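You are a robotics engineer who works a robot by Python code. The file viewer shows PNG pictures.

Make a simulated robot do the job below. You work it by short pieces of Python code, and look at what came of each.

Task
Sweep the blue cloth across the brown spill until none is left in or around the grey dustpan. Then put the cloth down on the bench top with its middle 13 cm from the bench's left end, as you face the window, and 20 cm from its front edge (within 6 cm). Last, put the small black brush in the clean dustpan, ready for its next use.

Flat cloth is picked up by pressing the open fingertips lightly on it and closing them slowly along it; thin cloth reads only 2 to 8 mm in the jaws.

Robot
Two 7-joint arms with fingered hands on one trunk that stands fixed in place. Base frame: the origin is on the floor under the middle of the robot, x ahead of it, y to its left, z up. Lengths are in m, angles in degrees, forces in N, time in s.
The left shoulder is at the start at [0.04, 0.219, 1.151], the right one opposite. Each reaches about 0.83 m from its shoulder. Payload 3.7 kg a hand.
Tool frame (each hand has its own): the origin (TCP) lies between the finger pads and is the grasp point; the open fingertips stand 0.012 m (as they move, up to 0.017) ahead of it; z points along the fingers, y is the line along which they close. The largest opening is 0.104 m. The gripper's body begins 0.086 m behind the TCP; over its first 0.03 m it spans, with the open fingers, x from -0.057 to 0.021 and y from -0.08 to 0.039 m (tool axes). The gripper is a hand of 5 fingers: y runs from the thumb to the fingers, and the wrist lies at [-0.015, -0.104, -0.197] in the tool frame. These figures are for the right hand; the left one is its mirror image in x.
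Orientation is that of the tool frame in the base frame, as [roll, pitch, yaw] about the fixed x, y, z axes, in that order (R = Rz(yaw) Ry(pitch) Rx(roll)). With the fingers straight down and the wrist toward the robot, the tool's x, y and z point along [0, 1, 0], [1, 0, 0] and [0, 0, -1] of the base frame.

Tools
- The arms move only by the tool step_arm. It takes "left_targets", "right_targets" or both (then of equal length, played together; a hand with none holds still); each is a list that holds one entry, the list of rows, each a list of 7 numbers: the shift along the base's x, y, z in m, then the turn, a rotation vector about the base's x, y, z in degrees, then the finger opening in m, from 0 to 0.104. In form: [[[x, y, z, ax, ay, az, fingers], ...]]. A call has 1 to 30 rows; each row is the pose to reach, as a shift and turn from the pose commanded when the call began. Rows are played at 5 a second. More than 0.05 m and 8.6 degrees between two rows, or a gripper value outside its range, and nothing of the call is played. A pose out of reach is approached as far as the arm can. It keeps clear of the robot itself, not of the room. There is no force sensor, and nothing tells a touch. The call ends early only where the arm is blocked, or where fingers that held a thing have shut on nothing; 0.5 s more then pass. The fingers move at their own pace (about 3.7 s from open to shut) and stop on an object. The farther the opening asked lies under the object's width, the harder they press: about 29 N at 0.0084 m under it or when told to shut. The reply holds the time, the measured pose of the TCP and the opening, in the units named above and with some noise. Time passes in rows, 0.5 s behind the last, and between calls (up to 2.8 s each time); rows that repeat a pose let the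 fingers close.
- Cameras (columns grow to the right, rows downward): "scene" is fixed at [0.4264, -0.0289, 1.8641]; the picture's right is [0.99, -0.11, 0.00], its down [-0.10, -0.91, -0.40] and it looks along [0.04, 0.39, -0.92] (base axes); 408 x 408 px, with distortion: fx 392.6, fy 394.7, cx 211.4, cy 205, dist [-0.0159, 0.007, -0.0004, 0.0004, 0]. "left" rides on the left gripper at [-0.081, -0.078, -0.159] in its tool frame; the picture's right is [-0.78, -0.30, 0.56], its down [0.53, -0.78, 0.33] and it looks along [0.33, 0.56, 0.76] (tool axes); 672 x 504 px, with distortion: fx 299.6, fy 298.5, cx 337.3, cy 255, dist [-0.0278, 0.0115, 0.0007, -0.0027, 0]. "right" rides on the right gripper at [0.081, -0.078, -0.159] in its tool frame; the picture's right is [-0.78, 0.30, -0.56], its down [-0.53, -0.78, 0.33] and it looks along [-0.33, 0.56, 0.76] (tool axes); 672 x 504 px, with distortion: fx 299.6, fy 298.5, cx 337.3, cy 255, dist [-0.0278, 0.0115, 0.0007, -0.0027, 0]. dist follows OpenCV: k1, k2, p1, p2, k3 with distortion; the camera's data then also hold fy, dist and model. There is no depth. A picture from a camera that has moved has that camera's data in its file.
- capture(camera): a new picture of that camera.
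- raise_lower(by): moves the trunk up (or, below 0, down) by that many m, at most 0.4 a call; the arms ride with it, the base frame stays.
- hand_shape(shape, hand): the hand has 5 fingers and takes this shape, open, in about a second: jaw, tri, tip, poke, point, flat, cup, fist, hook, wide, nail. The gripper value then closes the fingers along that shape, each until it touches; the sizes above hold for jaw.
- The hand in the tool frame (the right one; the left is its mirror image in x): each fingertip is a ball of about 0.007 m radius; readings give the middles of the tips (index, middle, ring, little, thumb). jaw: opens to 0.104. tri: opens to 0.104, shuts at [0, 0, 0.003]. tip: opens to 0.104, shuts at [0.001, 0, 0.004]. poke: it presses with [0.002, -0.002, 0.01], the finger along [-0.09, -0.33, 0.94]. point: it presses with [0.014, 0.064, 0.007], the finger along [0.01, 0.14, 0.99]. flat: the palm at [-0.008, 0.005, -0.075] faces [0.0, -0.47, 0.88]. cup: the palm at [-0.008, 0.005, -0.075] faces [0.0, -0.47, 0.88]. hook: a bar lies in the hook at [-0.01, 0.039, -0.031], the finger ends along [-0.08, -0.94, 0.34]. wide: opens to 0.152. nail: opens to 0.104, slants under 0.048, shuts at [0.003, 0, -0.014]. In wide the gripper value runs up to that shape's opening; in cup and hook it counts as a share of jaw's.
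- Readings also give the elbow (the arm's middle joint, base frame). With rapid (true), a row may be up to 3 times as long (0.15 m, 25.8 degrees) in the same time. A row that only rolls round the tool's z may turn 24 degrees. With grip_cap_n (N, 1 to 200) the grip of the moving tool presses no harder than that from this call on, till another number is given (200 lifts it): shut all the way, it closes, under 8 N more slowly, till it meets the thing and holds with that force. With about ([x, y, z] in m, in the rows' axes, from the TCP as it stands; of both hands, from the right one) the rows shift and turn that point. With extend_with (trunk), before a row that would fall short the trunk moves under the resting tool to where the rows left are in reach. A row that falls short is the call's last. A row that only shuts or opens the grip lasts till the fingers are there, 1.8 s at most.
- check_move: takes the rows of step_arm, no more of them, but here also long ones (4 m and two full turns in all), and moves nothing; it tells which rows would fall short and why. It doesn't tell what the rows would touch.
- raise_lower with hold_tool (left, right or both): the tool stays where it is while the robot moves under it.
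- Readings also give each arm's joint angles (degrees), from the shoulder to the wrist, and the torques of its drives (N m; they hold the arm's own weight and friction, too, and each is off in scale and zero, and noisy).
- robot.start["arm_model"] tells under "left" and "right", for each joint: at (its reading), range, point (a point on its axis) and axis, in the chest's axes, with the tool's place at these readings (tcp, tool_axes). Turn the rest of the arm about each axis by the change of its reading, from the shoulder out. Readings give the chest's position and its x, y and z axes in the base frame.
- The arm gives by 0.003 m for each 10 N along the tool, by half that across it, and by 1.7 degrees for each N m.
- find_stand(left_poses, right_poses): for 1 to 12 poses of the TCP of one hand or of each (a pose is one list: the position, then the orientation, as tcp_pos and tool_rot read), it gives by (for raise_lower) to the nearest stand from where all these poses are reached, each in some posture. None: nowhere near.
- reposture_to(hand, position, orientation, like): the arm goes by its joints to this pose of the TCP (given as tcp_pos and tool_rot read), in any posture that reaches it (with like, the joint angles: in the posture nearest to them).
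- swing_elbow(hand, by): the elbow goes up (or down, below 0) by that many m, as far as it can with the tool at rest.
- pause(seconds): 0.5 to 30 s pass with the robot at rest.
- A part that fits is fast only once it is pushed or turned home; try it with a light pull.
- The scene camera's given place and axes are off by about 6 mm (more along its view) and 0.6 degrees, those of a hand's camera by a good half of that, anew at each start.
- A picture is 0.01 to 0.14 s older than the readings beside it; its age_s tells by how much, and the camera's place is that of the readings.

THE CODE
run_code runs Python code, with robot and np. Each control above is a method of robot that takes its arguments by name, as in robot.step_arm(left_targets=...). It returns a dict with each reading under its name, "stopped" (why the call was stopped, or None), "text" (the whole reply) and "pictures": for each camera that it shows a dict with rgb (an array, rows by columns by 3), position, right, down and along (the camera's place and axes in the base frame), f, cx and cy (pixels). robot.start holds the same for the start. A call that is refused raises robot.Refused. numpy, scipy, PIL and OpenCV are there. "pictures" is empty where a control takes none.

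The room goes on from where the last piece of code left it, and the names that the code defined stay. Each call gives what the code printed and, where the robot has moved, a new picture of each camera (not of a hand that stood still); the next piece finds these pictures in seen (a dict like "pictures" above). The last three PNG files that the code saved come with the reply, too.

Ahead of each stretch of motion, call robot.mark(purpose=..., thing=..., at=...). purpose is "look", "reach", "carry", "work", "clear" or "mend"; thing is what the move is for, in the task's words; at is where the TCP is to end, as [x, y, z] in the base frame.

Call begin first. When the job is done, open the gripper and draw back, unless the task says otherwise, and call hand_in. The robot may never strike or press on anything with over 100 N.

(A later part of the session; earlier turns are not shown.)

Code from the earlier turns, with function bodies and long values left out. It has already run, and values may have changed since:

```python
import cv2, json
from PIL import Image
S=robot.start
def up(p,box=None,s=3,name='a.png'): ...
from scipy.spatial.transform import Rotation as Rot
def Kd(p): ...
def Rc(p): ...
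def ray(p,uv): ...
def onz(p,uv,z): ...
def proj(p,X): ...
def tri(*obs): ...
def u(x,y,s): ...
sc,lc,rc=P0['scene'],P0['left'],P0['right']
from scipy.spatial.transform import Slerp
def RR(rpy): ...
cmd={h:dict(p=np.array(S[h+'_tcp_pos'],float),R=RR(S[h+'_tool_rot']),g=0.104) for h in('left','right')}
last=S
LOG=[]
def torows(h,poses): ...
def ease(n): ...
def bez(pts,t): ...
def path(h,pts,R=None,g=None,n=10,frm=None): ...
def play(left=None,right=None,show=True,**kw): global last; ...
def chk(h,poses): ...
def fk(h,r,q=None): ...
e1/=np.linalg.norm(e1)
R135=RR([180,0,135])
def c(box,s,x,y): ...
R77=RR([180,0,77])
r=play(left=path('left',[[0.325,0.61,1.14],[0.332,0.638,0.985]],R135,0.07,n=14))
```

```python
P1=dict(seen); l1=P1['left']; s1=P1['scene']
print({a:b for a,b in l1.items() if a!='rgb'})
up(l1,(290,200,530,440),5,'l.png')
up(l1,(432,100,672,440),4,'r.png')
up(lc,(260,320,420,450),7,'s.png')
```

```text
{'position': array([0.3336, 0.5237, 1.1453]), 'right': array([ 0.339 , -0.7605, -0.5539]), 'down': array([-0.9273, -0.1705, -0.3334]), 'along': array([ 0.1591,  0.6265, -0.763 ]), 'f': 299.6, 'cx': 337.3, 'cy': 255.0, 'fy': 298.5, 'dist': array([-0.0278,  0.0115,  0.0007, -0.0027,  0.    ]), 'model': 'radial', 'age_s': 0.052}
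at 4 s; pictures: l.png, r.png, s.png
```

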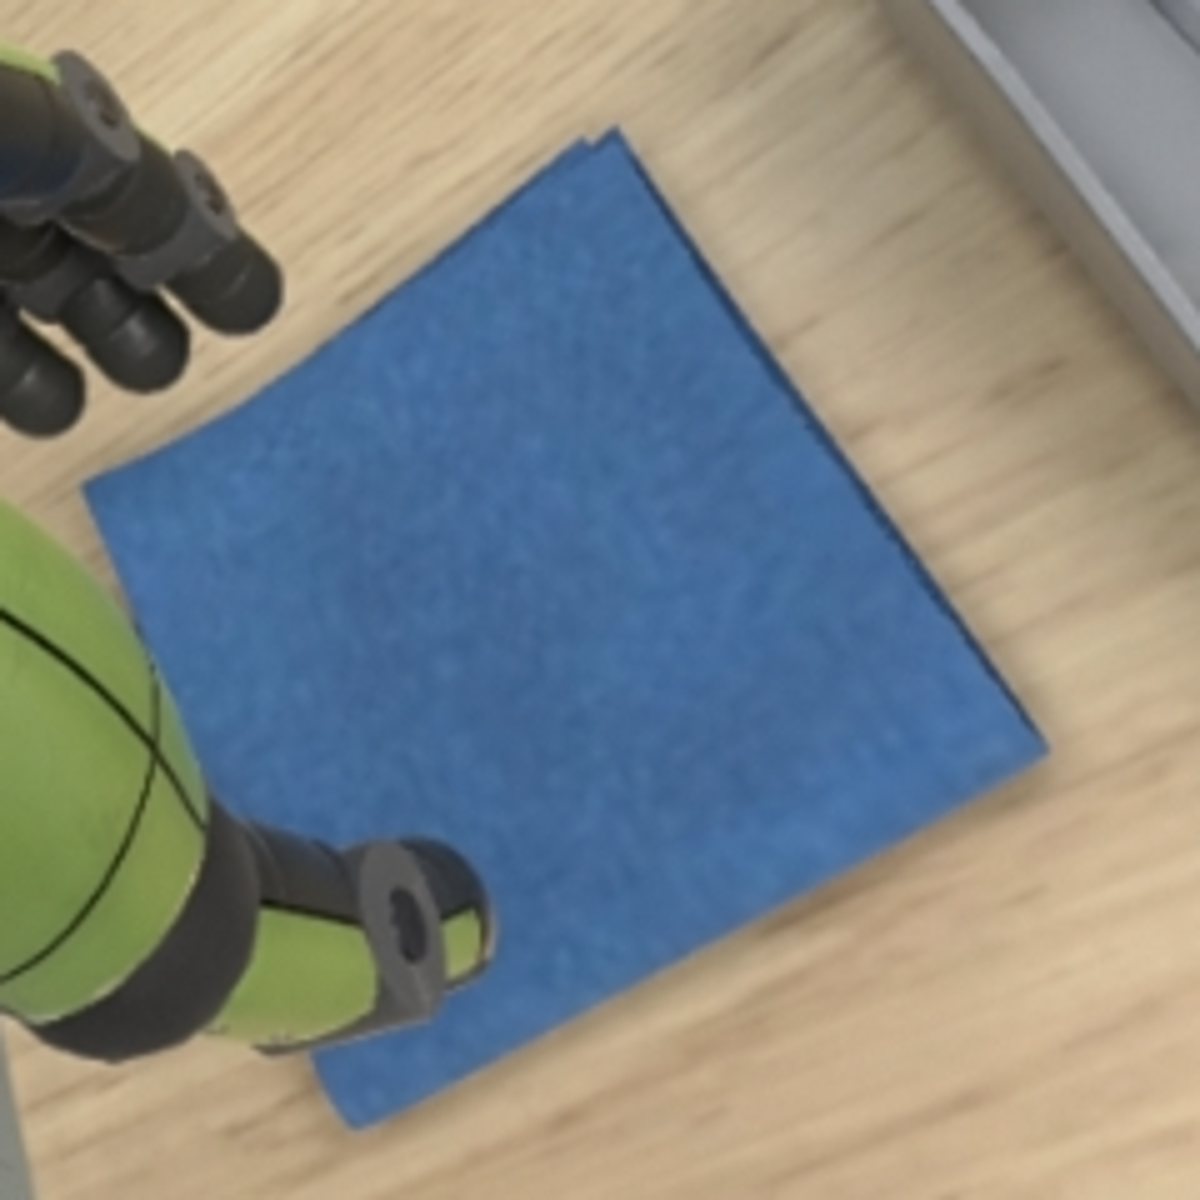

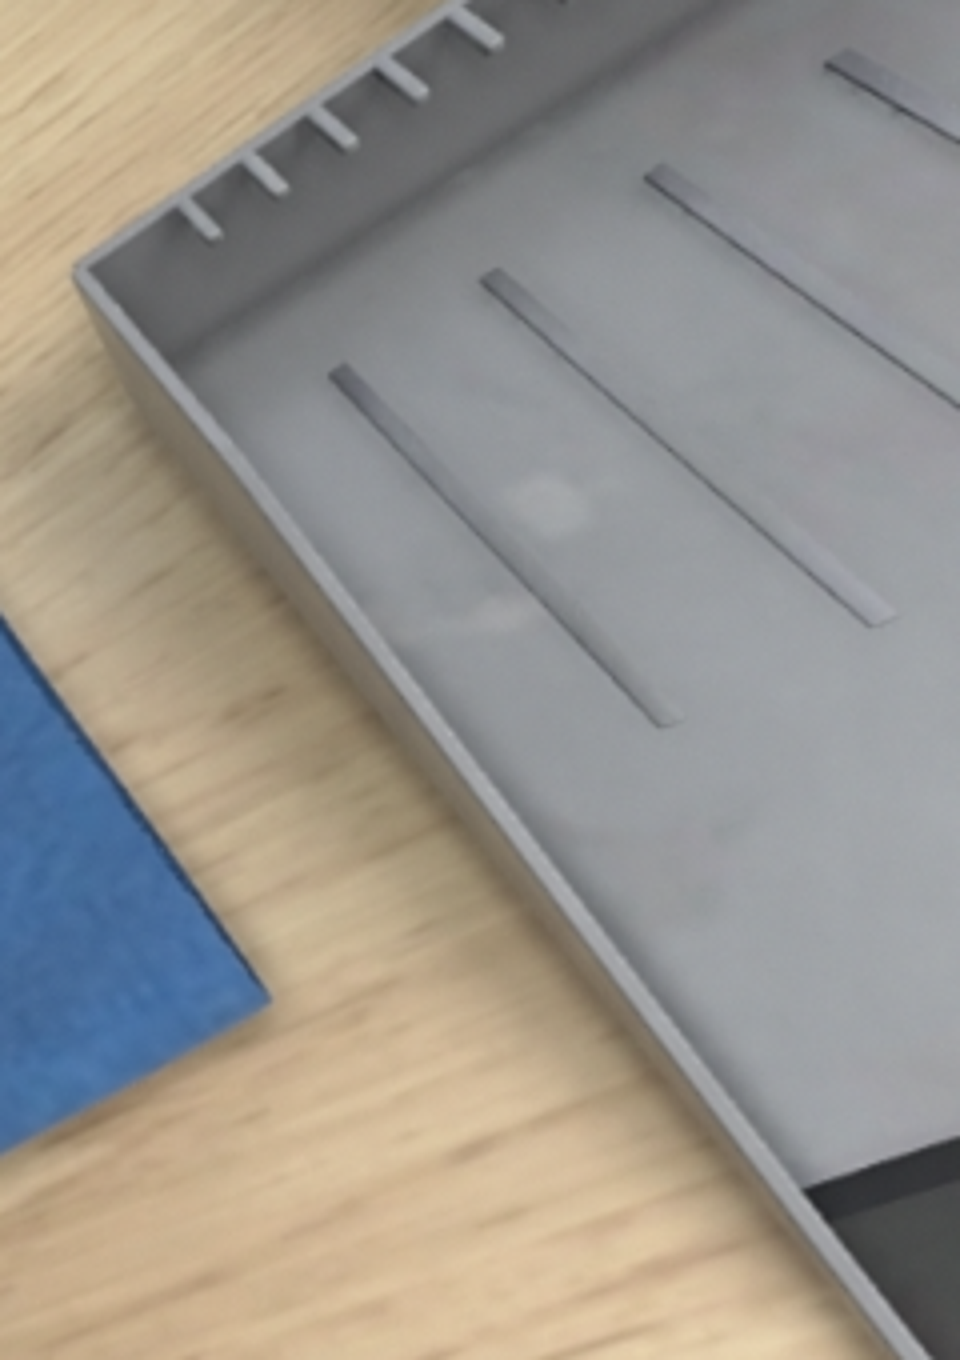

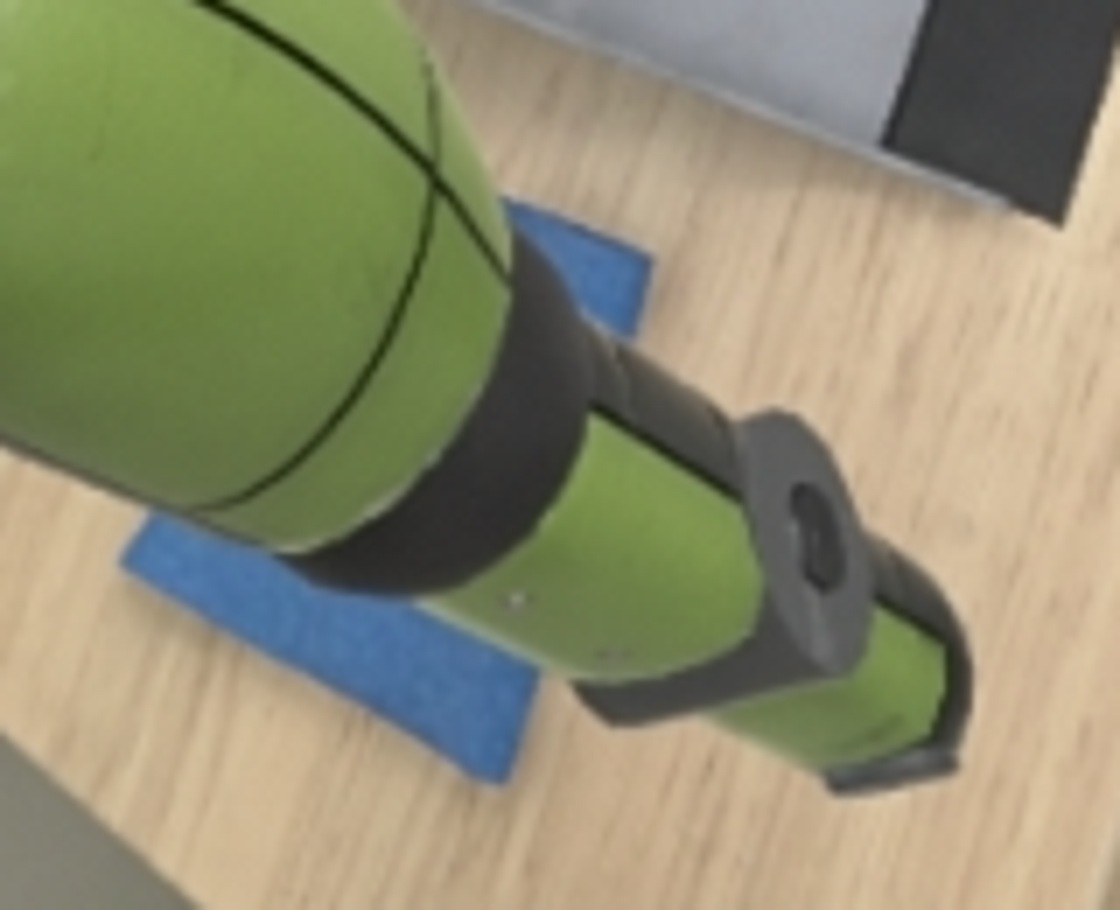

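```python
from scipy.optimize import least_squares
A=lambda x,y:c((290,200),5,x,y); B=lambda x,y:c((432,100),4,x,y); C=lambda x,y:c((260,320),7,x,y)
D=lambda x,y:c((120,80),7,x,y); E=lambda x,y:c((270,170),6,x,y); F=lambda x,y:c((0,0),6,x,y)
views={'s':(sc,'scene'),'l0':(lc,'left'),'r0':(rc,'right'),'l1':(l1,'left')}
obs={'clothFR':dict(s=D(261,497),l0=C(654,259),l1=A(1049,749)),
'clothBL':dict(s=D(211,134),l0=C(119,562),l1=A(80,486)),
'clothFL':dict(l0=C(503,785),l1=A(358,1131)),
'clothBR':dict(s=D(447,293),l1=A(617,125)),
'rib1a':dict(s=D(551,438),l0=E(339,785),l1=B(337,369)),
'rib1b':dict(s=D(417,579),l0=E(551,856),l1=B(672,722)),
'rib2a':dict(s=D(606,478),l0=E(372,697),l1=B(490,274)),
'rib2b':dict(l0=E(585,761),l1=B(886,621)),
'rib3a':dict(s=D(663,520),l0=E(402,611),l1=B(653,170)),
'lipL':dict(s=D(261,641),l0=E(696,1023),l1=B(805,1188)),
'panBL':dict(s=D(529,299),l1=B(74,268)),
'panFL':dict(s=D(181,721),l0=E(851,1096)),
'panFR':dict(s=D(657,1094),l0=E(1110,251),r0=F(583,1031)),
'lipR':dict(s=D(722,996),l0=E(948,235),r0=F(530,834)),
'panBR':dict(s=D(1016,641),l0=E(430,137),r0=F(362,14)),
'rib7a':dict(s=D(901,688),l0=E(522,282),r0=F(213,245)),
'rib7b':dict(l0=E(738,307),r0=F(293,579)),
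'bolt':dict(s=D(1064,826),l0=E(619,56),r0=F(711,362)),
'btn':dict(s=u(1062,739,3),l0=u(797,117,2),r0=u(564,130,2)),
'knot':dict(s=D(640,107),l1=(367,146)),
'brA':dict(s=c((280,255),14,450,238),l0=c((430,45),12,205,405),r0=c((240,105),12,358,222)),
'brB':dict(s=c((280,255),14,443,548),l0=c((430,45),12,556,198),r0=c((240,105),12,630,505)),
'brC':dict(s=c((280,255),14,343,272),l0=c((430,45),12,277,645),r0=c((240,105),12,210,415)),
'brD':dict(s=c((280,255),14,338,595),l0=c((430,45),12,640,438),r0=c((240,105),12,485,702))}
def adj(p,d):
    q=dict(p); R=Rc(p); q['position']=np.array(p['position'])+R@d[:3]; R2=R@Rot.from_rotvec(d[3:]).as_matrix()
    q['right'],q['down'],q['along']=R2.T; return q
def BA():
    names=list(obs); cams=['scene','left','right']; vs=list(views)
    X0=np.array([tri(*[(views[v][0],uv) for v,uv in obs[n].items()])[0] for n in names])
    sig=np.array([[.004,.004,.008]+[.007]*3,[.002,.002,.004]+[.004]*3,[.002,.002,.004]+[.004]*3]); sv=np.array([.0006]*3+[.0015]*3)
    nv=len(vs)*6
    def f(x):
        d=x[:18].reshape(3,6); dv=x[18:18+nv].reshape(-1,6); X=x[18+nv:].reshape(-1,3)
        V={v:adj(views[v][0],d[cams.index(views[v][1])]+dv[i]) for i,v in enumerate(vs)}
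        res=[(d/sig).ravel(),(dv/sv).ravel()]
        for n,Xi in zip(names,X):
            for v,uv in obs[n].items(): res.append((proj(V[v],Xi)[0]-uv)/0.4)
        return np.concatenate(res)
    s=least_squares(f,np.r_[np.zeros(18+nv),X0.ravel()],loss='soft_l1',f_scale=2,x_scale=0.003)
    cov=np.linalg.inv(s.jac.T@s.jac); sd=np.sqrt(np.diag(cov))[18+nv:].reshape(-1,3)
    print('rms',np.sqrt(np.mean(s.fun**2)),s.x[:18].reshape(3,6))
    X=s.x[18+nv:].reshape(-1,3)
    for n,a,b in zip(names,X,sd): print(n,a,b)
    return dict(zip(cams,s.x[:18].reshape(3,6))),dict(zip(names,X))
CAL,PT=BA()
```

```text
rms 0.43983609899513126 [[ 0.0037  0.0018 -0.0058 -0.0021  0.0073 -0.0081]
 [-0.0015  0.0003  0.0065  0.0014 -0.0001  0.0032]
 [ 0.0001  0.0008 -0.0017 -0.0014  0.0013 -0.0022]]
clothFR [0.3435 0.5608 0.9012] [0.0016 0.0015 0.0035]
clothBL [0.3323 0.7291 0.9213] [0.0017 0.003  0.0041]
clothFL [0.2505 0.6413 0.9022] [0.0015 0.0017 0.0034]
clothBR [0.4268 0.6521 0.9034] [0.0022 0.0026 0.0046]
rib1a [0.4634 0.5755 0.9045] [0.0021 0.0018 0.0036]
rib1b [0.4045 0.5161 0.9028] [0.0018 0.0015 0.0033]
rib2a [0.4843 0.5541 0.9047] [0.0022 0.0017 0.0034]
rib2b [0.4256 0.4945 0.9027] [0.002  0.0015 0.0034]
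rib3a [0.5058 0.5333 0.9043] [0.0022 0.0017 0.0034]
lipL [0.3417 0.4931 0.9041] [0.0016 0.0014 0.0032]
panBL [0.4593 0.6149 0.9469] [0.0023 0.002  0.0036]
panFL [0.3075 0.4634 0.8989] [0.0017 0.0019 0.0046]
panFR [0.4773 0.2924 0.9016] [0.0022 0.0017 0.0039]
lipR [0.5074 0.325  0.9074] [0.0024 0.0017 0.0039]
panBR [0.6304 0.4434 0.9471] [0.003  0.0021 0.0038]
rib7a [0.5906 0.4487 0.9043] [0.0028 0.0021 0.004 ]
rib7b [0.5317 0.3893 0.9029] [0.0026 0.0019 0.0041]
bolt [0.6441 0.382  0.9088] [0.0031 0.002  0.0041]
btn [0.8035 0.208  0.9771] [0.0043 0.0022 0.0042]
knot [0.517  0.7389 0.9027] [0.0027 0.0031 0.004 ]
brA [0.7014 0.1664 0.9439] [0.0037 0.0021 0.0042]
brB [0.6901 0.1145 0.943 ] [0.0037 0.0022 0.0043]
brC [0.6935 0.1705 0.9026] [0.0037 0.0021 0.0045]
brD [0.6814 0.1147 0.9017] [0.0037 0.0022 0.0046]
at 4 s; pictures: none, as the robot has not moved
```

```python
import itertools
for n in ['clothFR','clothBL','rib1a','rib1b','lipL','panFR','bolt','brC']:
    for a,b in itertools.combinations(obs[n],2):
        print(n,a,b,tri((views[a][0],obs[n][a]),(views[b][0],obs[n][b])))
def tips(r,h='left'): return np.array(r[h+'_tcp_pos'])+RR(r[h+'_tool_rot']).apply(np.array(r[h+'_fingertips']))
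def draw(p,X,box,s,name,rad=None,gam=1):
    im=np.array(Image.fromarray(p['rgb']).crop(box).resize(((box[2]-box[0])*s,(box[3]-box[1])*s),Image.BICUBIC))
    im=np.ascontiguousarray((255*(im/255.)**gam).astype(np.uint8))
    for x,uv in zip(np.atleast_2d(X),proj(p,X)):
        q=(int((uv[0]-box[0]+.5)*s),int((uv[1]-box[1]+.5)*s)); cv2.circle(im,q,3,(255,0,0),-1)
        if rad: cv2.circle(im,q,int(s*rad*p['f']/np.dot(x-p['position'],p['along'])),(255,0,0),1)
    Image.fromarray(im).save(name)
draw(l1,tips(last),(230,180,430,430),5,'l.png',.007)
draw(adj(s1,CAL['scene']),tips(last),(100,60,200,160),11,'s.png',.007)
im=l1['rgb'][200:440,290:530].astype(float); g=cv2.GaussianBlur(im[...,2]+im[...,1],(0,0),1.0)
Image.fromarray(np.clip((g-220)*2.6,0,255).astype(np.uint8)).resize((960,960),Image.BICUBIC).save('r.png')
```

```text
clothFR s l0 (array([0.3352, 0.5532, 0.9194]), [0.0031, 0.0031])
clothFR s l1 (array([0.3396, 0.5513, 0.9299]), [0.003, 0.003])
clothFR l0 l1 (array([0.3415, 0.5572, 0.9022]), [0.0026, 0.0026])
clothBL s l0 (array([0.3254, 0.725 , 0.929 ]), [0.0031, 0.0031])
clothBL s l1 (array([0.3291, 0.7131, 0.9426]), [0.0047, 0.0047])
clothBL l0 l1 (array([0.3315, 0.7396, 0.9084]), [0.0003, 0.0003])
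rib1a s l0 (array([0.4529, 0.5687, 0.9199]), [0.0024, 0.0024])
rib1a s l1 (array([0.453 , 0.5667, 0.9275]), [0.0001, 0.0001])
rib1a l0 l1 (array([0.4572, 0.5691, 0.9152]), [0.0023, 0.0023])
rib1b s l0 (array([0.3944, 0.5077, 0.9239]), [0.0026, 0.0026])
rib1b s l1 (array([0.397 , 0.5109, 0.9255]), [0.0023, 0.0023])
rib1b l0 l1 (array([0.4023, 0.5116, 0.9079]), [0.002, 0.002])
lipL s l0 (array([0.3323, 0.485 , 0.927 ]), [0.0028, 0.0028])
lipL s l1 (array([0.3373, 0.4895, 0.9257]), [0.0043, 0.0043])
lipL l0 l1 (array([0.3397, 0.4888, 0.9067]), [0.0028, 0.0028])
panFR s l0 (array([0.465 , 0.2906, 0.921 ]), [0.0013, 0.0013])
panFR s r0 (array([0.4656, 0.2853, 0.9306]), [0.003, 0.003])
panFR l0 r0 (array([0.4732, 0.2894, 0.9099]), [0.0021, 0.0021])
bolt s l0 (array([0.6284, 0.378 , 0.9253]), [0.0008, 0.0008])
bolt s r0 (array([0.6285, 0.3741, 0.929 ]), [0.0031, 0.0031])
bolt l0 r0 (array([0.6398, 0.379 , 0.9146]), [0.0011, 0.0011])
brC s l0 (array([0.6751, 0.1721, 0.9211]), [0.0007, 0.0007])
brC s r0 (array([0.6736, 0.1698, 0.9244]), [0.0009, 0.0009])
brC l0 r0 (array([0.6841, 0.1701, 0.9133]), [0.0001, 0.0001])
at 4 s; pictures: l.png, s.png, r.png
```

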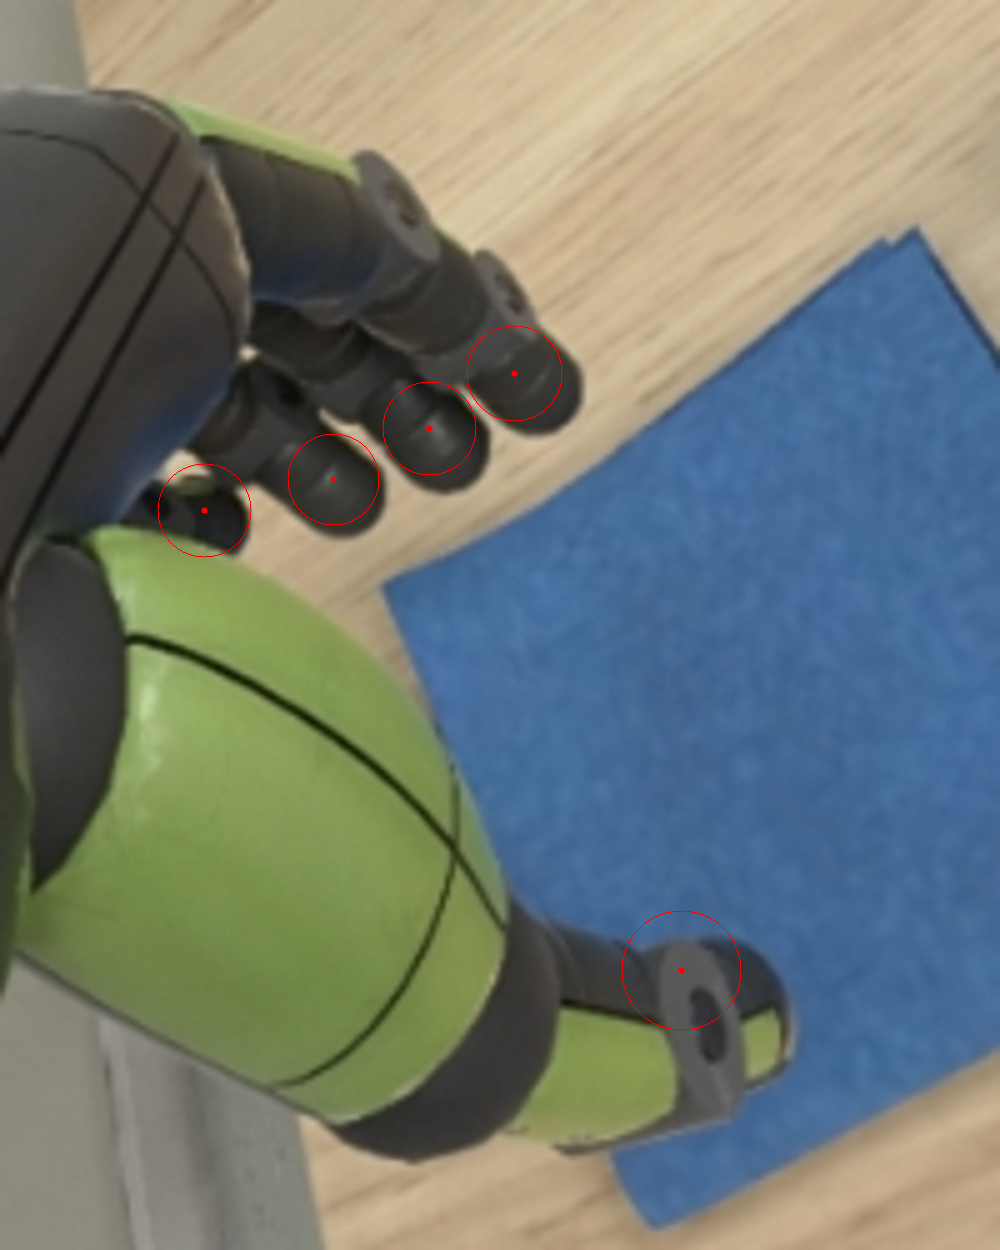

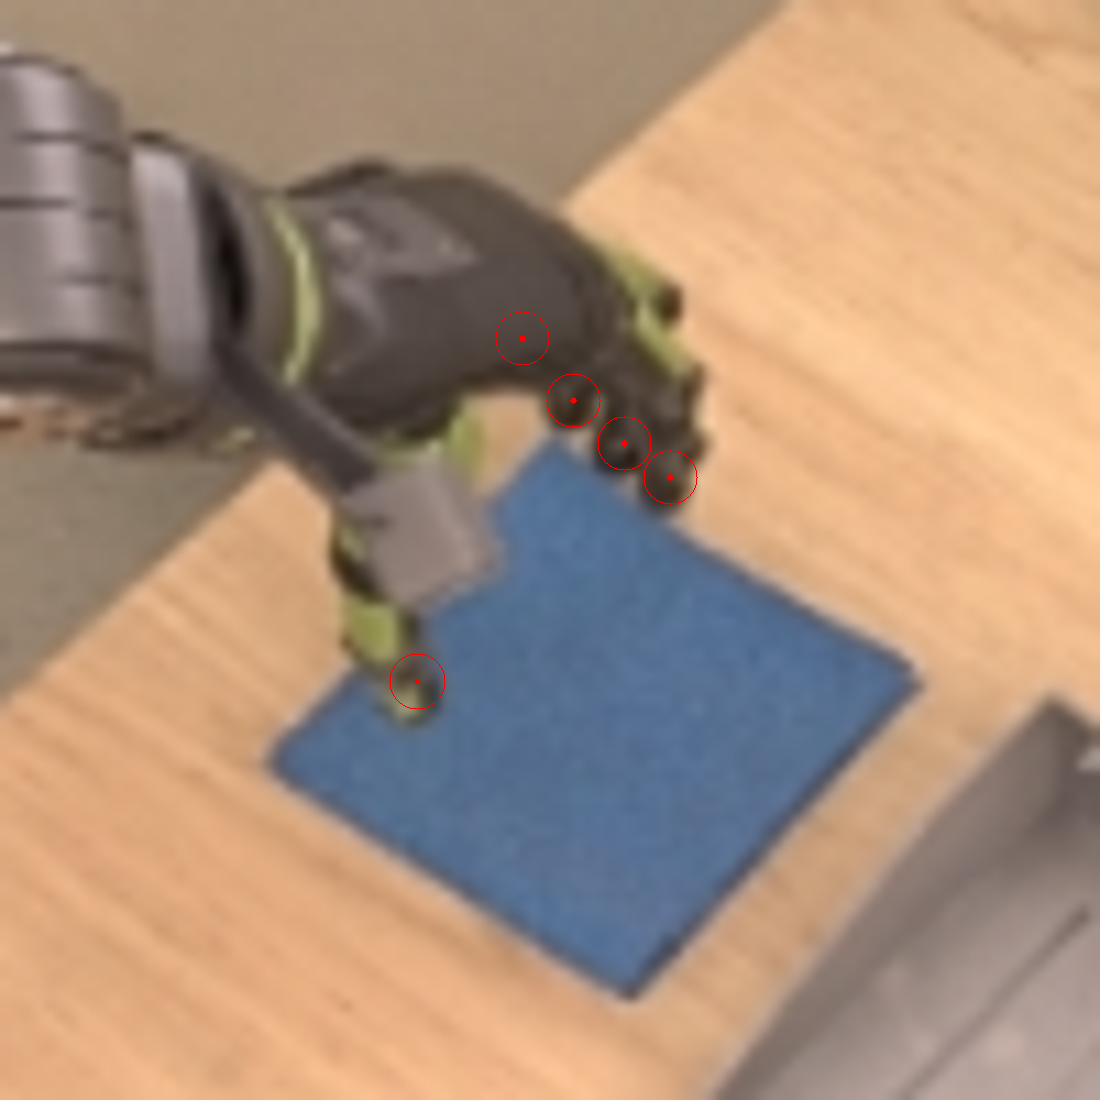

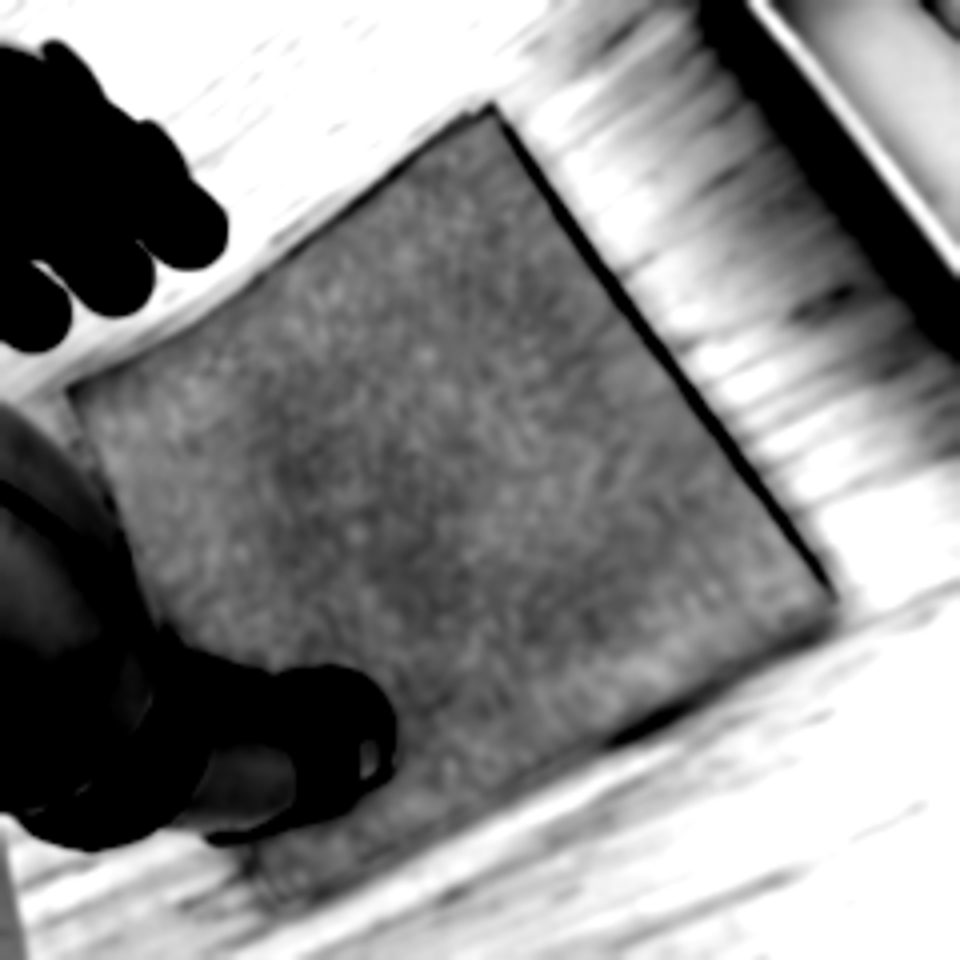

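```python
def avg(n=8,h='left'):
    rs=[robot.capture(camera='scene') for i in range(n)]
    o=dict(rs[-1]); 
    for k in [h+'_tcp_pos',h+'_joint angles',h+'_joint torques',h+'_fingertips',h+'_gripper_width','chest position']:
        o[k]=np.mean([r[k] for r in rs],0)
    o[h+'_tool_rot']=Rot.concatenate([RR(r[h+'_tool_rot']) for r in rs]).mean().as_euler('xyz',degrees=True)
    o['sd']=np.std([r[h+'_joint torques'] for r in rs],0); o['t0']=rs[0]['time']
    return o
def force(a,b,h='left'):
    J=fk(h,a)[2]; d=np.array(a[h+'_joint torques'])-b[h+'_joint torques']; W=np.array([1,1,1,1.5,4,4,4.])
    return np.linalg.lstsq(J*W[:,None],d*W,rcond=None)[0],d
robot.mark(purpose='reach',thing='blue cloth',at=[0.338,0.643,0.917])
r=play(left=path('left',[[0.338,0.643,0.95],[0.338,0.643,0.930]],n=6))
a0=avg(); print(a0['t0'],a0['time'],a0['left_tcp_pos'],a0['left_tool_rot'],a0['left_joint torques'],a0['sd'],a0['left_fingertips'])
print(fk('left',a0)[2])
```

```text
left t 5.6 cmd [0.338 0.643 0.93 ] is [0.3385, 0.6421, 0.9317] [-179.9, 0.2, 134.8] w 0.0716 
  q [48.6, 109.8, -66.0, 101.5, 69.3, -45.9, 54.4] tau [2.56, 6.85, 10.01, -2.51, -0.36, 0.56, 0.07] elbow [-0.0211, 0.5215, 1.2176]
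Traceback (most recent call last):
  File "code10", line 15, in <module>
    a0=avg(); print(a0['t0'],a0['time'],a0['left_tcp_pos'],a0['left_tool_rot'],a0['left_joint torques'],a0['sd'],a0['left_fingertips'])
  File "code10", line 6, in avg
    o[k]=np.mean([r[k] for r in rs],0)
                  ~^^^
KeyError: 'left_tcp_pos'
at 6 s; pictures: scene, left
```

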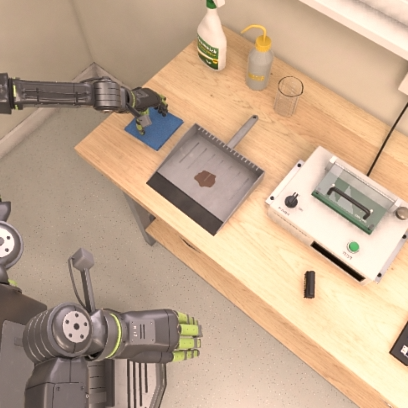

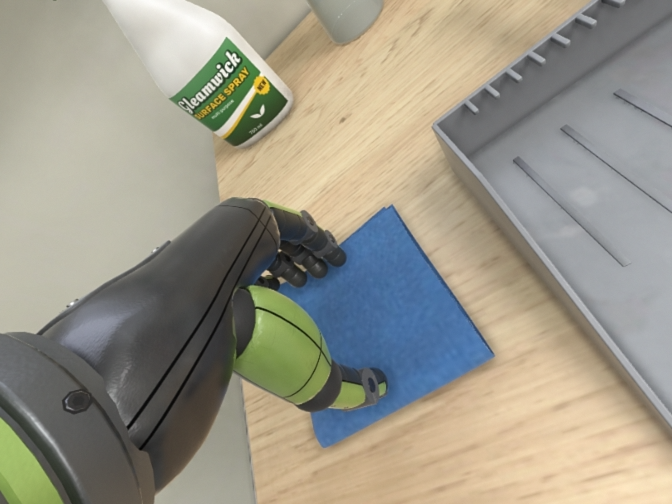

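```python
a0=last; l2=seen['left']
print(a0['text'])
up(l2,(270,190,510,460),4,'l.png')
up(l2,(422,60,672,300),4,'r.png')
print(fk('left',a0)[2])
for n in ['clothFR','clothFL','clothBR','rib1a','rib1b','rib2a','rib3a','panBL','knot']: print(n,proj(adj(l2,CAL['left']),PT[n]))
```

```text
time: 5.6
left_tcp_pos: [0.3385, 0.6421, 0.9317]
left_tool_rot: [-179.9, 0.2, 134.8]
left_gripper_width: 0.0716
left_shape: jaw
left_fingertips: [[-0.0056, 0.0426, 0.0045], [0.0102, 0.0425, 0.0036], [0.0267, 0.0423, 0.0001], [0.0423, 0.0425, -0.0114], [0.0002, -0.0429, 0.0034]]
left_joint angles: [48.6, 109.8, -66.0, 101.5, 69.3, -45.9, 54.4]
left_joint torques: [2.56, 6.85, 10.01, -2.51, -0.36, 0.56, 0.07]
left_elbow: [-0.0211, 0.5215, 1.2176]
right_tcp_pos: [0.3573, 0.0446, 1.1631]
right_tool_rot: [180.0, 0.1, 90.0]
right_gripper_width: 0.1035
right_shape: jaw
right_fingertips: [[0.0064, 0.0586, 0.0027], [-0.0111, 0.0589, 0.0037], [-0.0281, 0.059, 0.0001], [-0.043, 0.0567, -0.0193], [-0.0002, -0.0588, 0.0019]]
right_joint angles: [136.6, 12.2, -92.0, 109.0, -81.1, 87.0, -83.5]
right_joint torques: [7.26, 3.36, 4.64, -4.15, -0.99, 0.02, -0.03]
right_elbow: [0.2573, -0.265, 1.3791]
left joints allow a turn about the tool's z of: [130.0, -90.0]
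trunk travel left (down, up): [-0.388, 0.084]
chest position: [0.0014, 0.0028, 1.1509]
chest axes: [[1.0, 0.0, -0.0005], [0.0, 1.0, -0.0025], [0.0005, 0.0025, 1.0]]
[[ 0.2167  0.0002  0.2983]
 [-0.3155  0.3672  0.2781]
 [ 0.2982 -0.0116  0.3876]
 [ 0.07   -0.4281 -0.0863]
 [ 0.0038 -0.1608 -0.0493]
 [ 0.2024 -0.0512  0.071 ]
 [ 0.0333 -0.0166  0.0091]]
clothFR [[495.8454 353.7222]]
clothFL [[324.9756 447.7646]]
clothBR [[392.4224 202.3893]]
rib1a [[516.1272 156.4277]]
rib1b [[628.3037 261.9156]]
rib2a [[564.3589 124.5424]]
rib3a [[617.1871  88.8432]]
panBL [[433.2534 123.035 ]]
knot [[343.5047 116.9813]]
at 6 s; pictures: l.png, r.png
```

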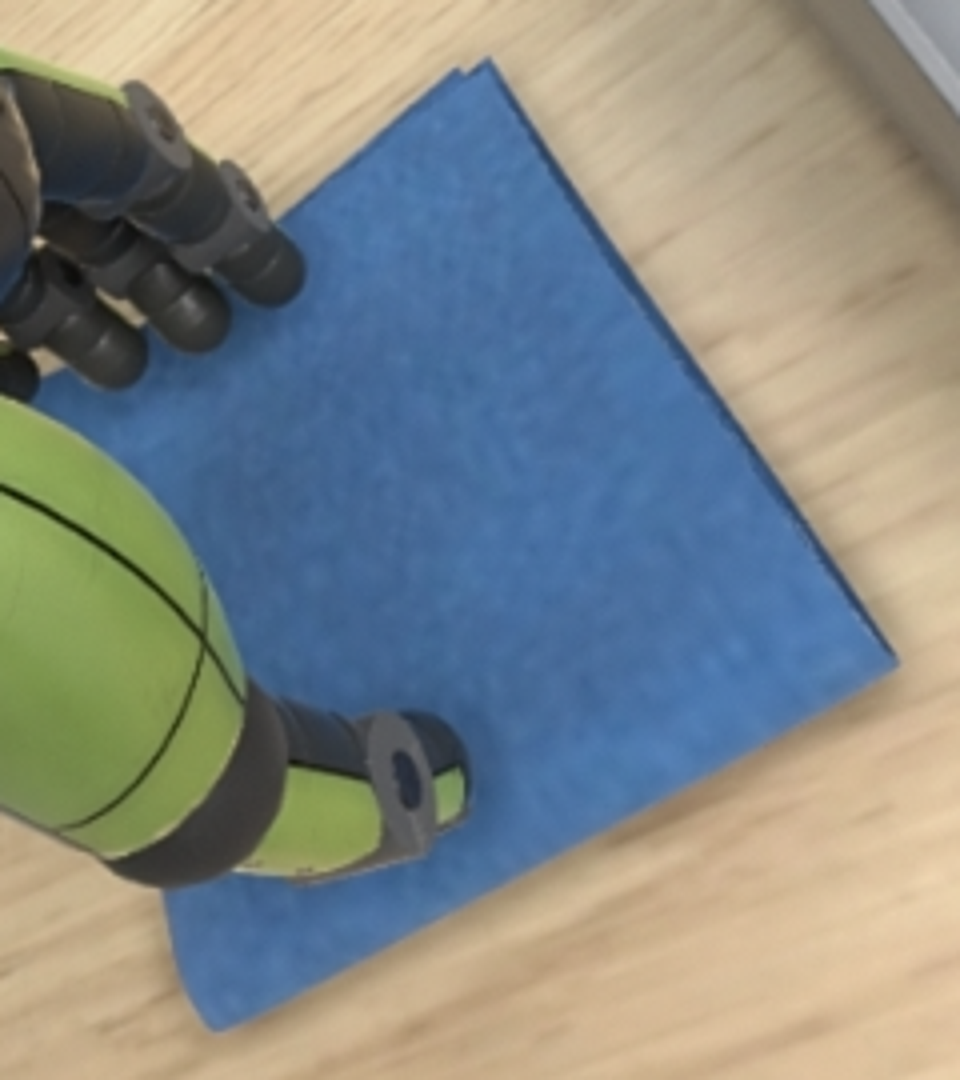

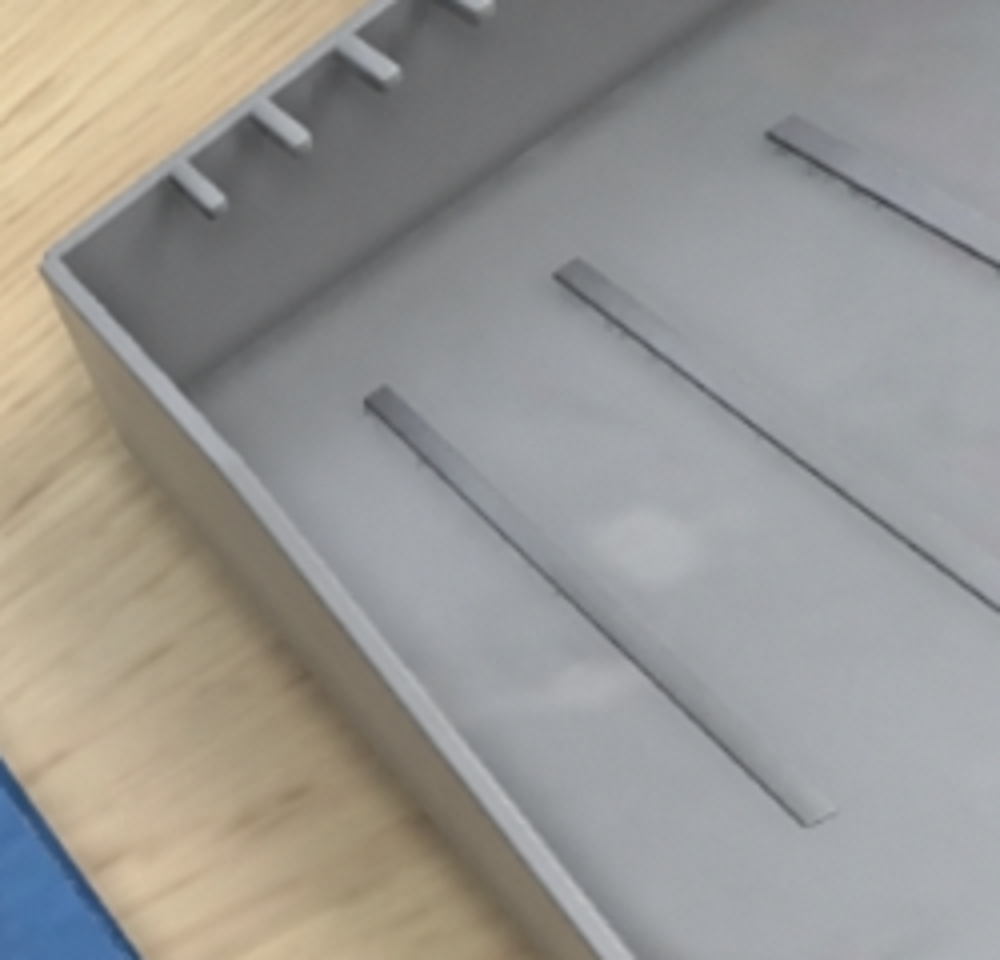

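```python
G=lambda x,y:c((270,190),4,x,y); H=lambda x,y:c((422,60),4,x,y)
views['l2']=(l2,'left')
for n,uv in dict(clothFR=G(899,662),clothFL=G(217,1032),clothBR=G(490,56),rib1a=H(375,393),rib1b=H(823,820),rib2a=H(566,266),rib3a=H(779,124),panBL=H(42,260),knot=(343,119)).items(): obs[n]['l2']=uv
obs['clothFL']['s']=c((100,60),11,264,766)
CAL,PT=BA()
```

```text
rms 0.4667437191134712 [[ 0.0032  0.0017 -0.0059 -0.0023  0.0073 -0.0082]
 [-0.0012  0.      0.0061  0.0005 -0.0005  0.0033]
 [ 0.0001  0.0009 -0.0018 -0.0015  0.0011 -0.0023]]
clothFR [0.3431 0.5608 0.9013] [0.0015 0.0014 0.0032]
clothBL [0.3319 0.7294 0.921 ] [0.0016 0.0029 0.0039]
clothFL [0.25   0.6419 0.9015] [0.0014 0.0016 0.003 ]
clothBR [0.4266 0.6521 0.9031] [0.002  0.0023 0.0038]
rib1a [0.4629 0.5753 0.9049] [0.002  0.0016 0.0032]
rib1b [0.4038 0.5159 0.9032] [0.0017 0.0014 0.0031]
rib2a [0.4839 0.5541 0.9049] [0.002  0.0016 0.0031]
rib2b [0.4252 0.4944 0.9029] [0.0018 0.0015 0.0032]
rib3a [0.5052 0.5332 0.9047] [0.002  0.0016 0.003 ]
lipL [0.3414 0.493  0.9042] [0.0015 0.0014 0.003 ]
panBL [0.4588 0.6148 0.9473] [0.002  0.0018 0.0031]
panFL [0.307  0.4632 0.8991] [0.0016 0.0019 0.0044]
panFR [0.4769 0.2923 0.9019] [0.0021 0.0016 0.0037]
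lipR [0.507  0.3249 0.9077] [0.0023 0.0017 0.0038]
panBR [0.63   0.4434 0.9471] [0.0028 0.002  0.0036]
rib7a [0.5902 0.4486 0.9044] [0.0026 0.002  0.0038]
rib7b [0.5313 0.3892 0.903 ] [0.0025 0.0019 0.0039]
bolt [0.6437 0.382  0.9089] [0.0029 0.002  0.0039]
btn [0.8032 0.2081 0.977 ] [0.004  0.0022 0.004 ]
knot [0.5171 0.7401 0.9012] [0.0024 0.0028 0.0035]
brA [0.7011 0.1665 0.9438] [0.0035 0.002  0.004 ]
brB [0.6898 0.1146 0.943 ] [0.0035 0.0021 0.0041]
brC [0.6931 0.1705 0.9025] [0.0035 0.002  0.0043]
brD [0.6811 0.1147 0.9016] [0.0035 0.0021 0.0044]
at 6 s; pictures: none, as the robot has not moved
```

```python
r=play(left=path('left',[[0.338,0.643,0.917]],n=4)); print(force(r,a0),r['left_fingertips'])
```

```text
left t 6.6 cmd [0.338 0.643 0.917] is [0.3379, 0.6427, 0.9179] [-179.9, 0.2, 134.8] w 0.0716 
  q [48.1, 109.2, -67.8, 101.4, 67.4, -44.1, 56.3] tau [2.27, 7.13, 9.49, -2.95, -0.39, 0.68, 0.07] elbow [-0.0211, 0.5266, 1.2128]
(array([ 0.7953,  1.0548, -1.0553]), array([-0.29,  0.28, -0.52, -0.44, -0.03,  0.12,  0.  ])) [[-0.0056, 0.0426, 0.0045], [0.0102, 0.0425, 0.0036], [0.0267, 0.0423, 0.0001], [0.0423, 0.0425, -0.0114], [0.0002, -0.0429, 0.0034]]
at 7 s; pictures: scene, left
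```

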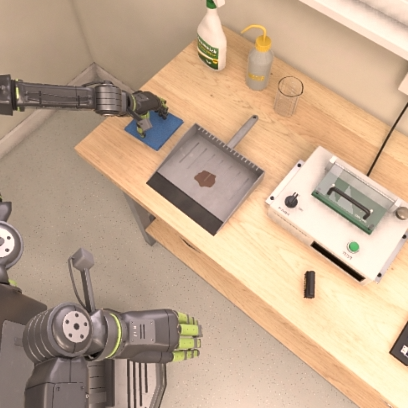

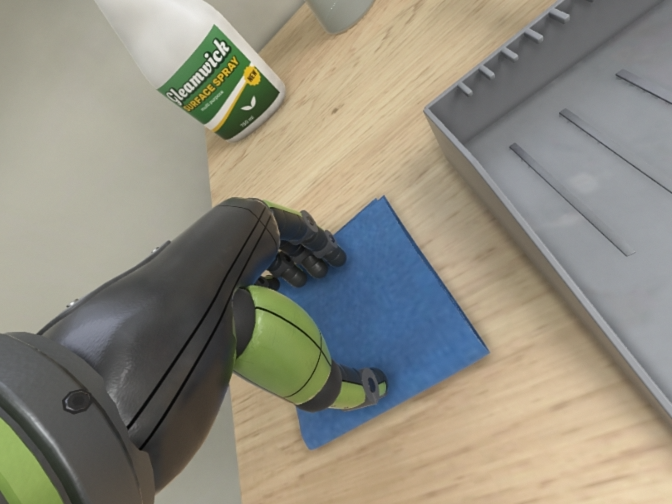

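```python
a1=last; l3=seen['left']
r=play(left=path('left',[[0.338,0.643,0.914]],n=2)); print(force(r,a0),r['left_fingertips'])
up(robot.capture(camera='left')['pictures']['left'],(250,180,510,460),4,'l.png')
```

```text
left t 7.2 cmd [0.338 0.643 0.914] is [0.337, 0.6426, 0.9171] [-180.0, 0.2, 134.8] w 0.0714 
  q [47.9, 108.9, -68.0, 101.3, 67.0, -43.8, 56.6] tau [2.24, 7.15, 9.33, -2.69, -0.36, 0.69, 0.1] elbow [-0.0177, 0.5252, 1.2119]
(array([ 0.6314,  0.6401, -0.9955]), array([-0.32,  0.3 , -0.68, -0.18,  0.  ,  0.13,  0.03])) [[-0.0056, 0.0426, 0.0045], [0.0102, 0.0425, 0.0036], [0.0267, 0.0423, 0.0001], [0.0423, 0.0425, -0.0114], [0.0002, -0.0429, 0.0034]]
at 7 s; pictures: scene, l.png
```

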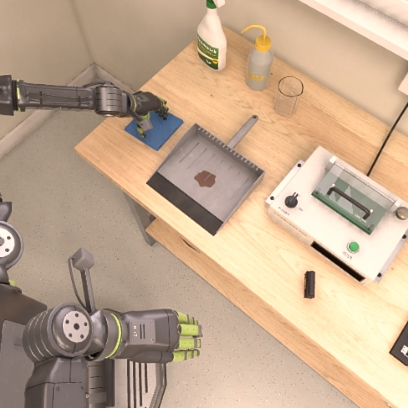

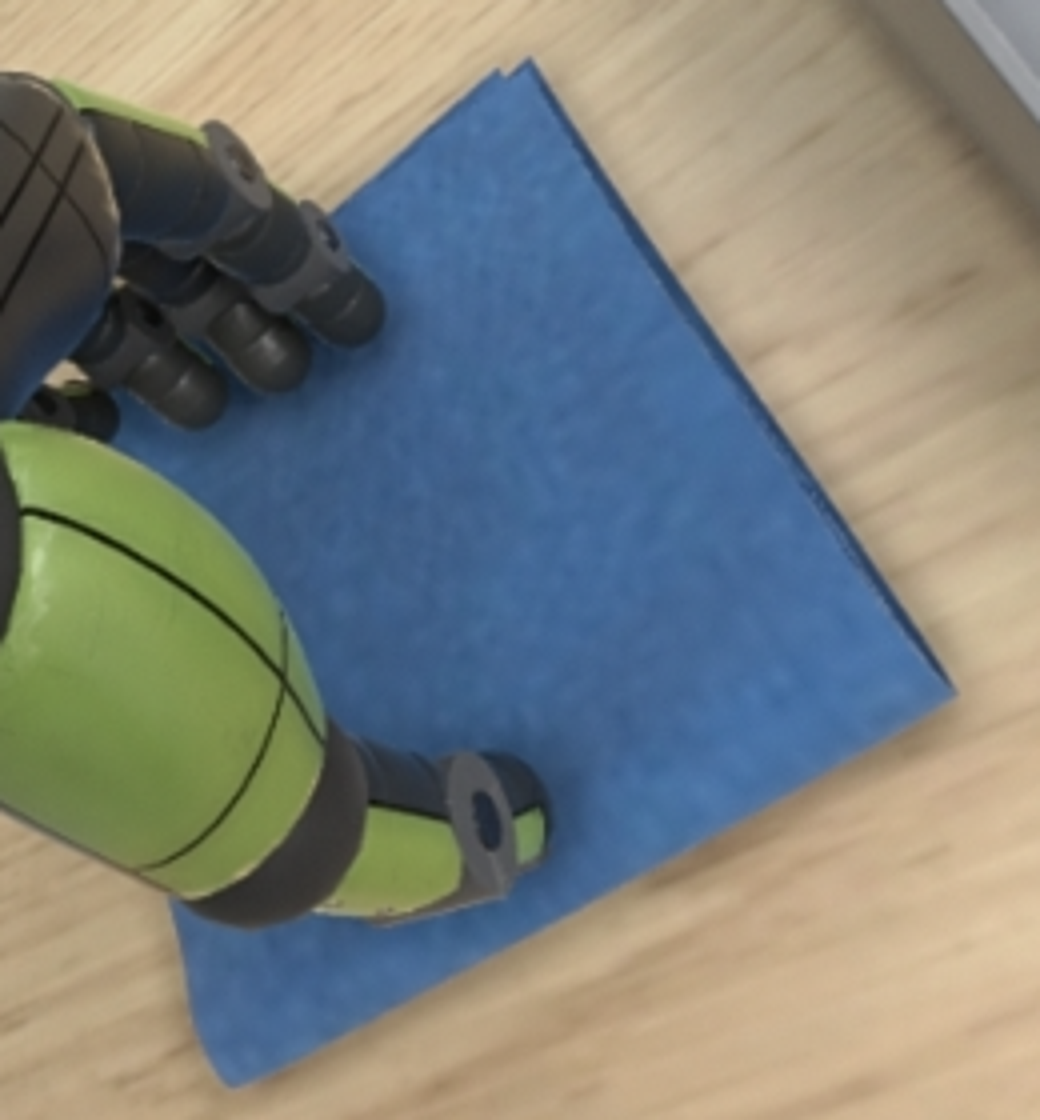

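```python
print(l3['position'],l3['along'])
for i in range(3):
    q=robot.capture(camera='left'); print(q['text'][:200],q['pictures']['left']['position'],q['pictures']['left']['along'])
print(a1['chest position'],last['chest position'],fk('left',a0)[0][7],fk('left',a1)[0][7],fk('left',last)[0][7])
```

```text
[0.3378 0.5288 1.0777] [ 0.1612  0.6251 -0.7637]
taken [0.339  0.5307 1.0747] [ 0.1597  0.627  -0.7625]
taken [0.339  0.5307 1.0747] [ 0.1597  0.627  -0.7625]
taken [0.339  0.5307 1.0747] [ 0.1597  0.627  -0.7625]
[0.0013, 0.0028, 1.1509] [0.0014, 0.0028, 1.1509] [0.3395 0.6403 0.9344] [0.3384 0.6405 0.921 ] [0.3394 0.64   0.918 ]
at 7 s; pictures: none, as the robot has not moved
```

```python
for z in [0.9115,0.909,0.907]:
    r=play(left=path('left',[[0.338,0.643,z]],n=1)); f=force(r,a1); print(f,fk('left',r)[0][7],r['left_fingertips'])
    if f[0][2]<-3: break
up(robot.capture(camera='left')['pictures']['left'],(250,180,510,460),4,'l.png')
```

```text
left t 7.9 cmd [0.338  0.643  0.9115] is [0.3383, 0.6424, 0.9148] [180.0, 0.2, 134.9] w 0.0714 
  q [47.9, 108.9, -68.2, 101.2, 66.8, -43.5, 56.9] tau [1.72, 6.4, 8.6, -2.97, -0.24, 0.26, -0.02] elbow [-0.0182, 0.524, 1.2141]
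(array([-1.005 , -0.0631, -2.1713]), array([-0.55, -0.73, -0.89, -0.02,  0.15, -0.42, -0.09])) [0.3393 0.6405 0.9177] [[-0.0056, 0.0426, 0.0045], [0.0102, 0.0425, 0.0036], [0.0267, 0.0423, 0.0001], [0.0423, 0.0425, -0.0114], [0.0002, -0.0429, 0.0034]]
left t 8.6 cmd [0.338 0.643 0.909] is [0.3386, 0.6418, 0.9133] [179.7, 0.3, 134.7] w 0.0697 
  q [47.8, 108.8, -68.5, 101.2, 66.4, -43.0, 57.2] tau [0.98, 6.56, 6.0, -2.71, -0.12, -0.32, -0.08] elbow [-0.0182, 0.524, 1.2141]
(array([-3.2608, -0.1761, -4.9128]), array([-1.29, -0.57, -3.49,  0.24,  0.27, -1.  , -0.15])) [0.3403 0.6401 0.9158] [[-0.0056, 0.0426, 0.0045], [0.011, 0.0423, 0.003], [0.0267, 0.0423, 0.0001], [0.0423, 0.0425, -0.0114], [0.0002, -0.0429, 0.0034]]
at 9 s; pictures: scene, l.png
```

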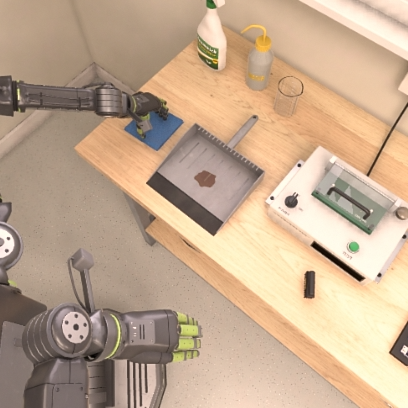

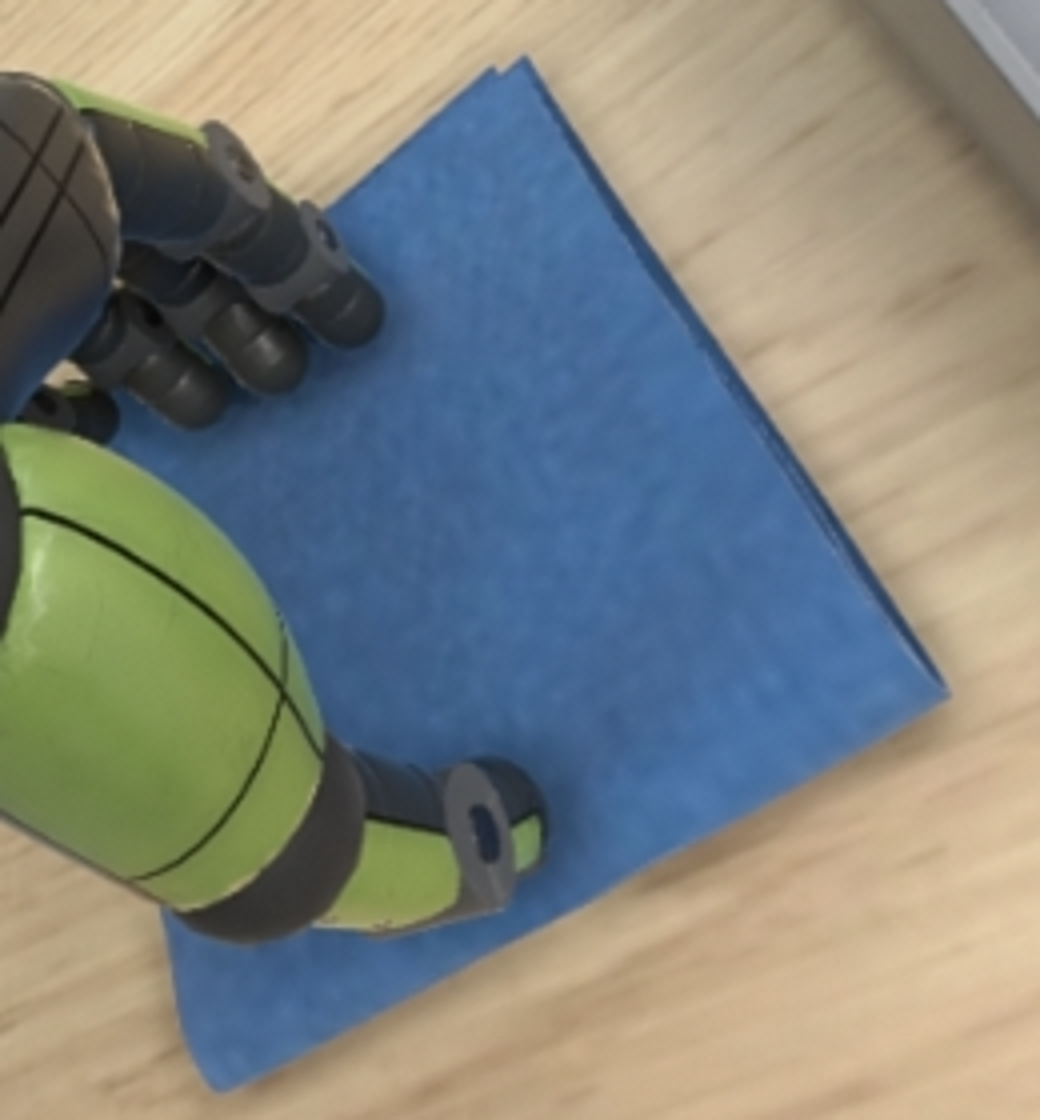

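```python
ps=path('left',[[0.338,0.643,0.910]],g=0.0,n=18)
r=play(left=ps+[ps[-1]]*2); print(force(r,a1),r['left_fingertips'])
up(robot.capture(camera='left')['pictures']['left'],(250,180,510,460),4,'l.png')
up(robot.capture(camera='scene')['pictures']['scene'],(100,60,220,180),8,'s.png')
```

```text
left t 15.7 cmd [0.338 0.643 0.91 ] is [0.3382, 0.6443, 0.9146] [179.8, 0.3, 134.9] w 0.0071 
  q [47.8, 108.9, -68.4, 101.1, 66.5, -43.2, 57.2] tau [1.39, 5.89, 6.82, -1.69, -0.05, 0.28, 0.06] elbow [-0.0182, 0.524, 1.2141]
(array([-1.1951, -1.6022, -4.097 ]), array([-0.88, -1.24, -2.67,  1.26,  0.34, -0.4 , -0.01])) [[-0.0128, 0.0125, 0.0034], [0.0124, 0.0105, 0.003], [0.0282, 0.0071, 0.0002], [0.0433, 0.0094, -0.0118], [-0.0065, -0.0031, 0.0005]]
at 16 s; pictures: scene, left, l.png, s.png
```

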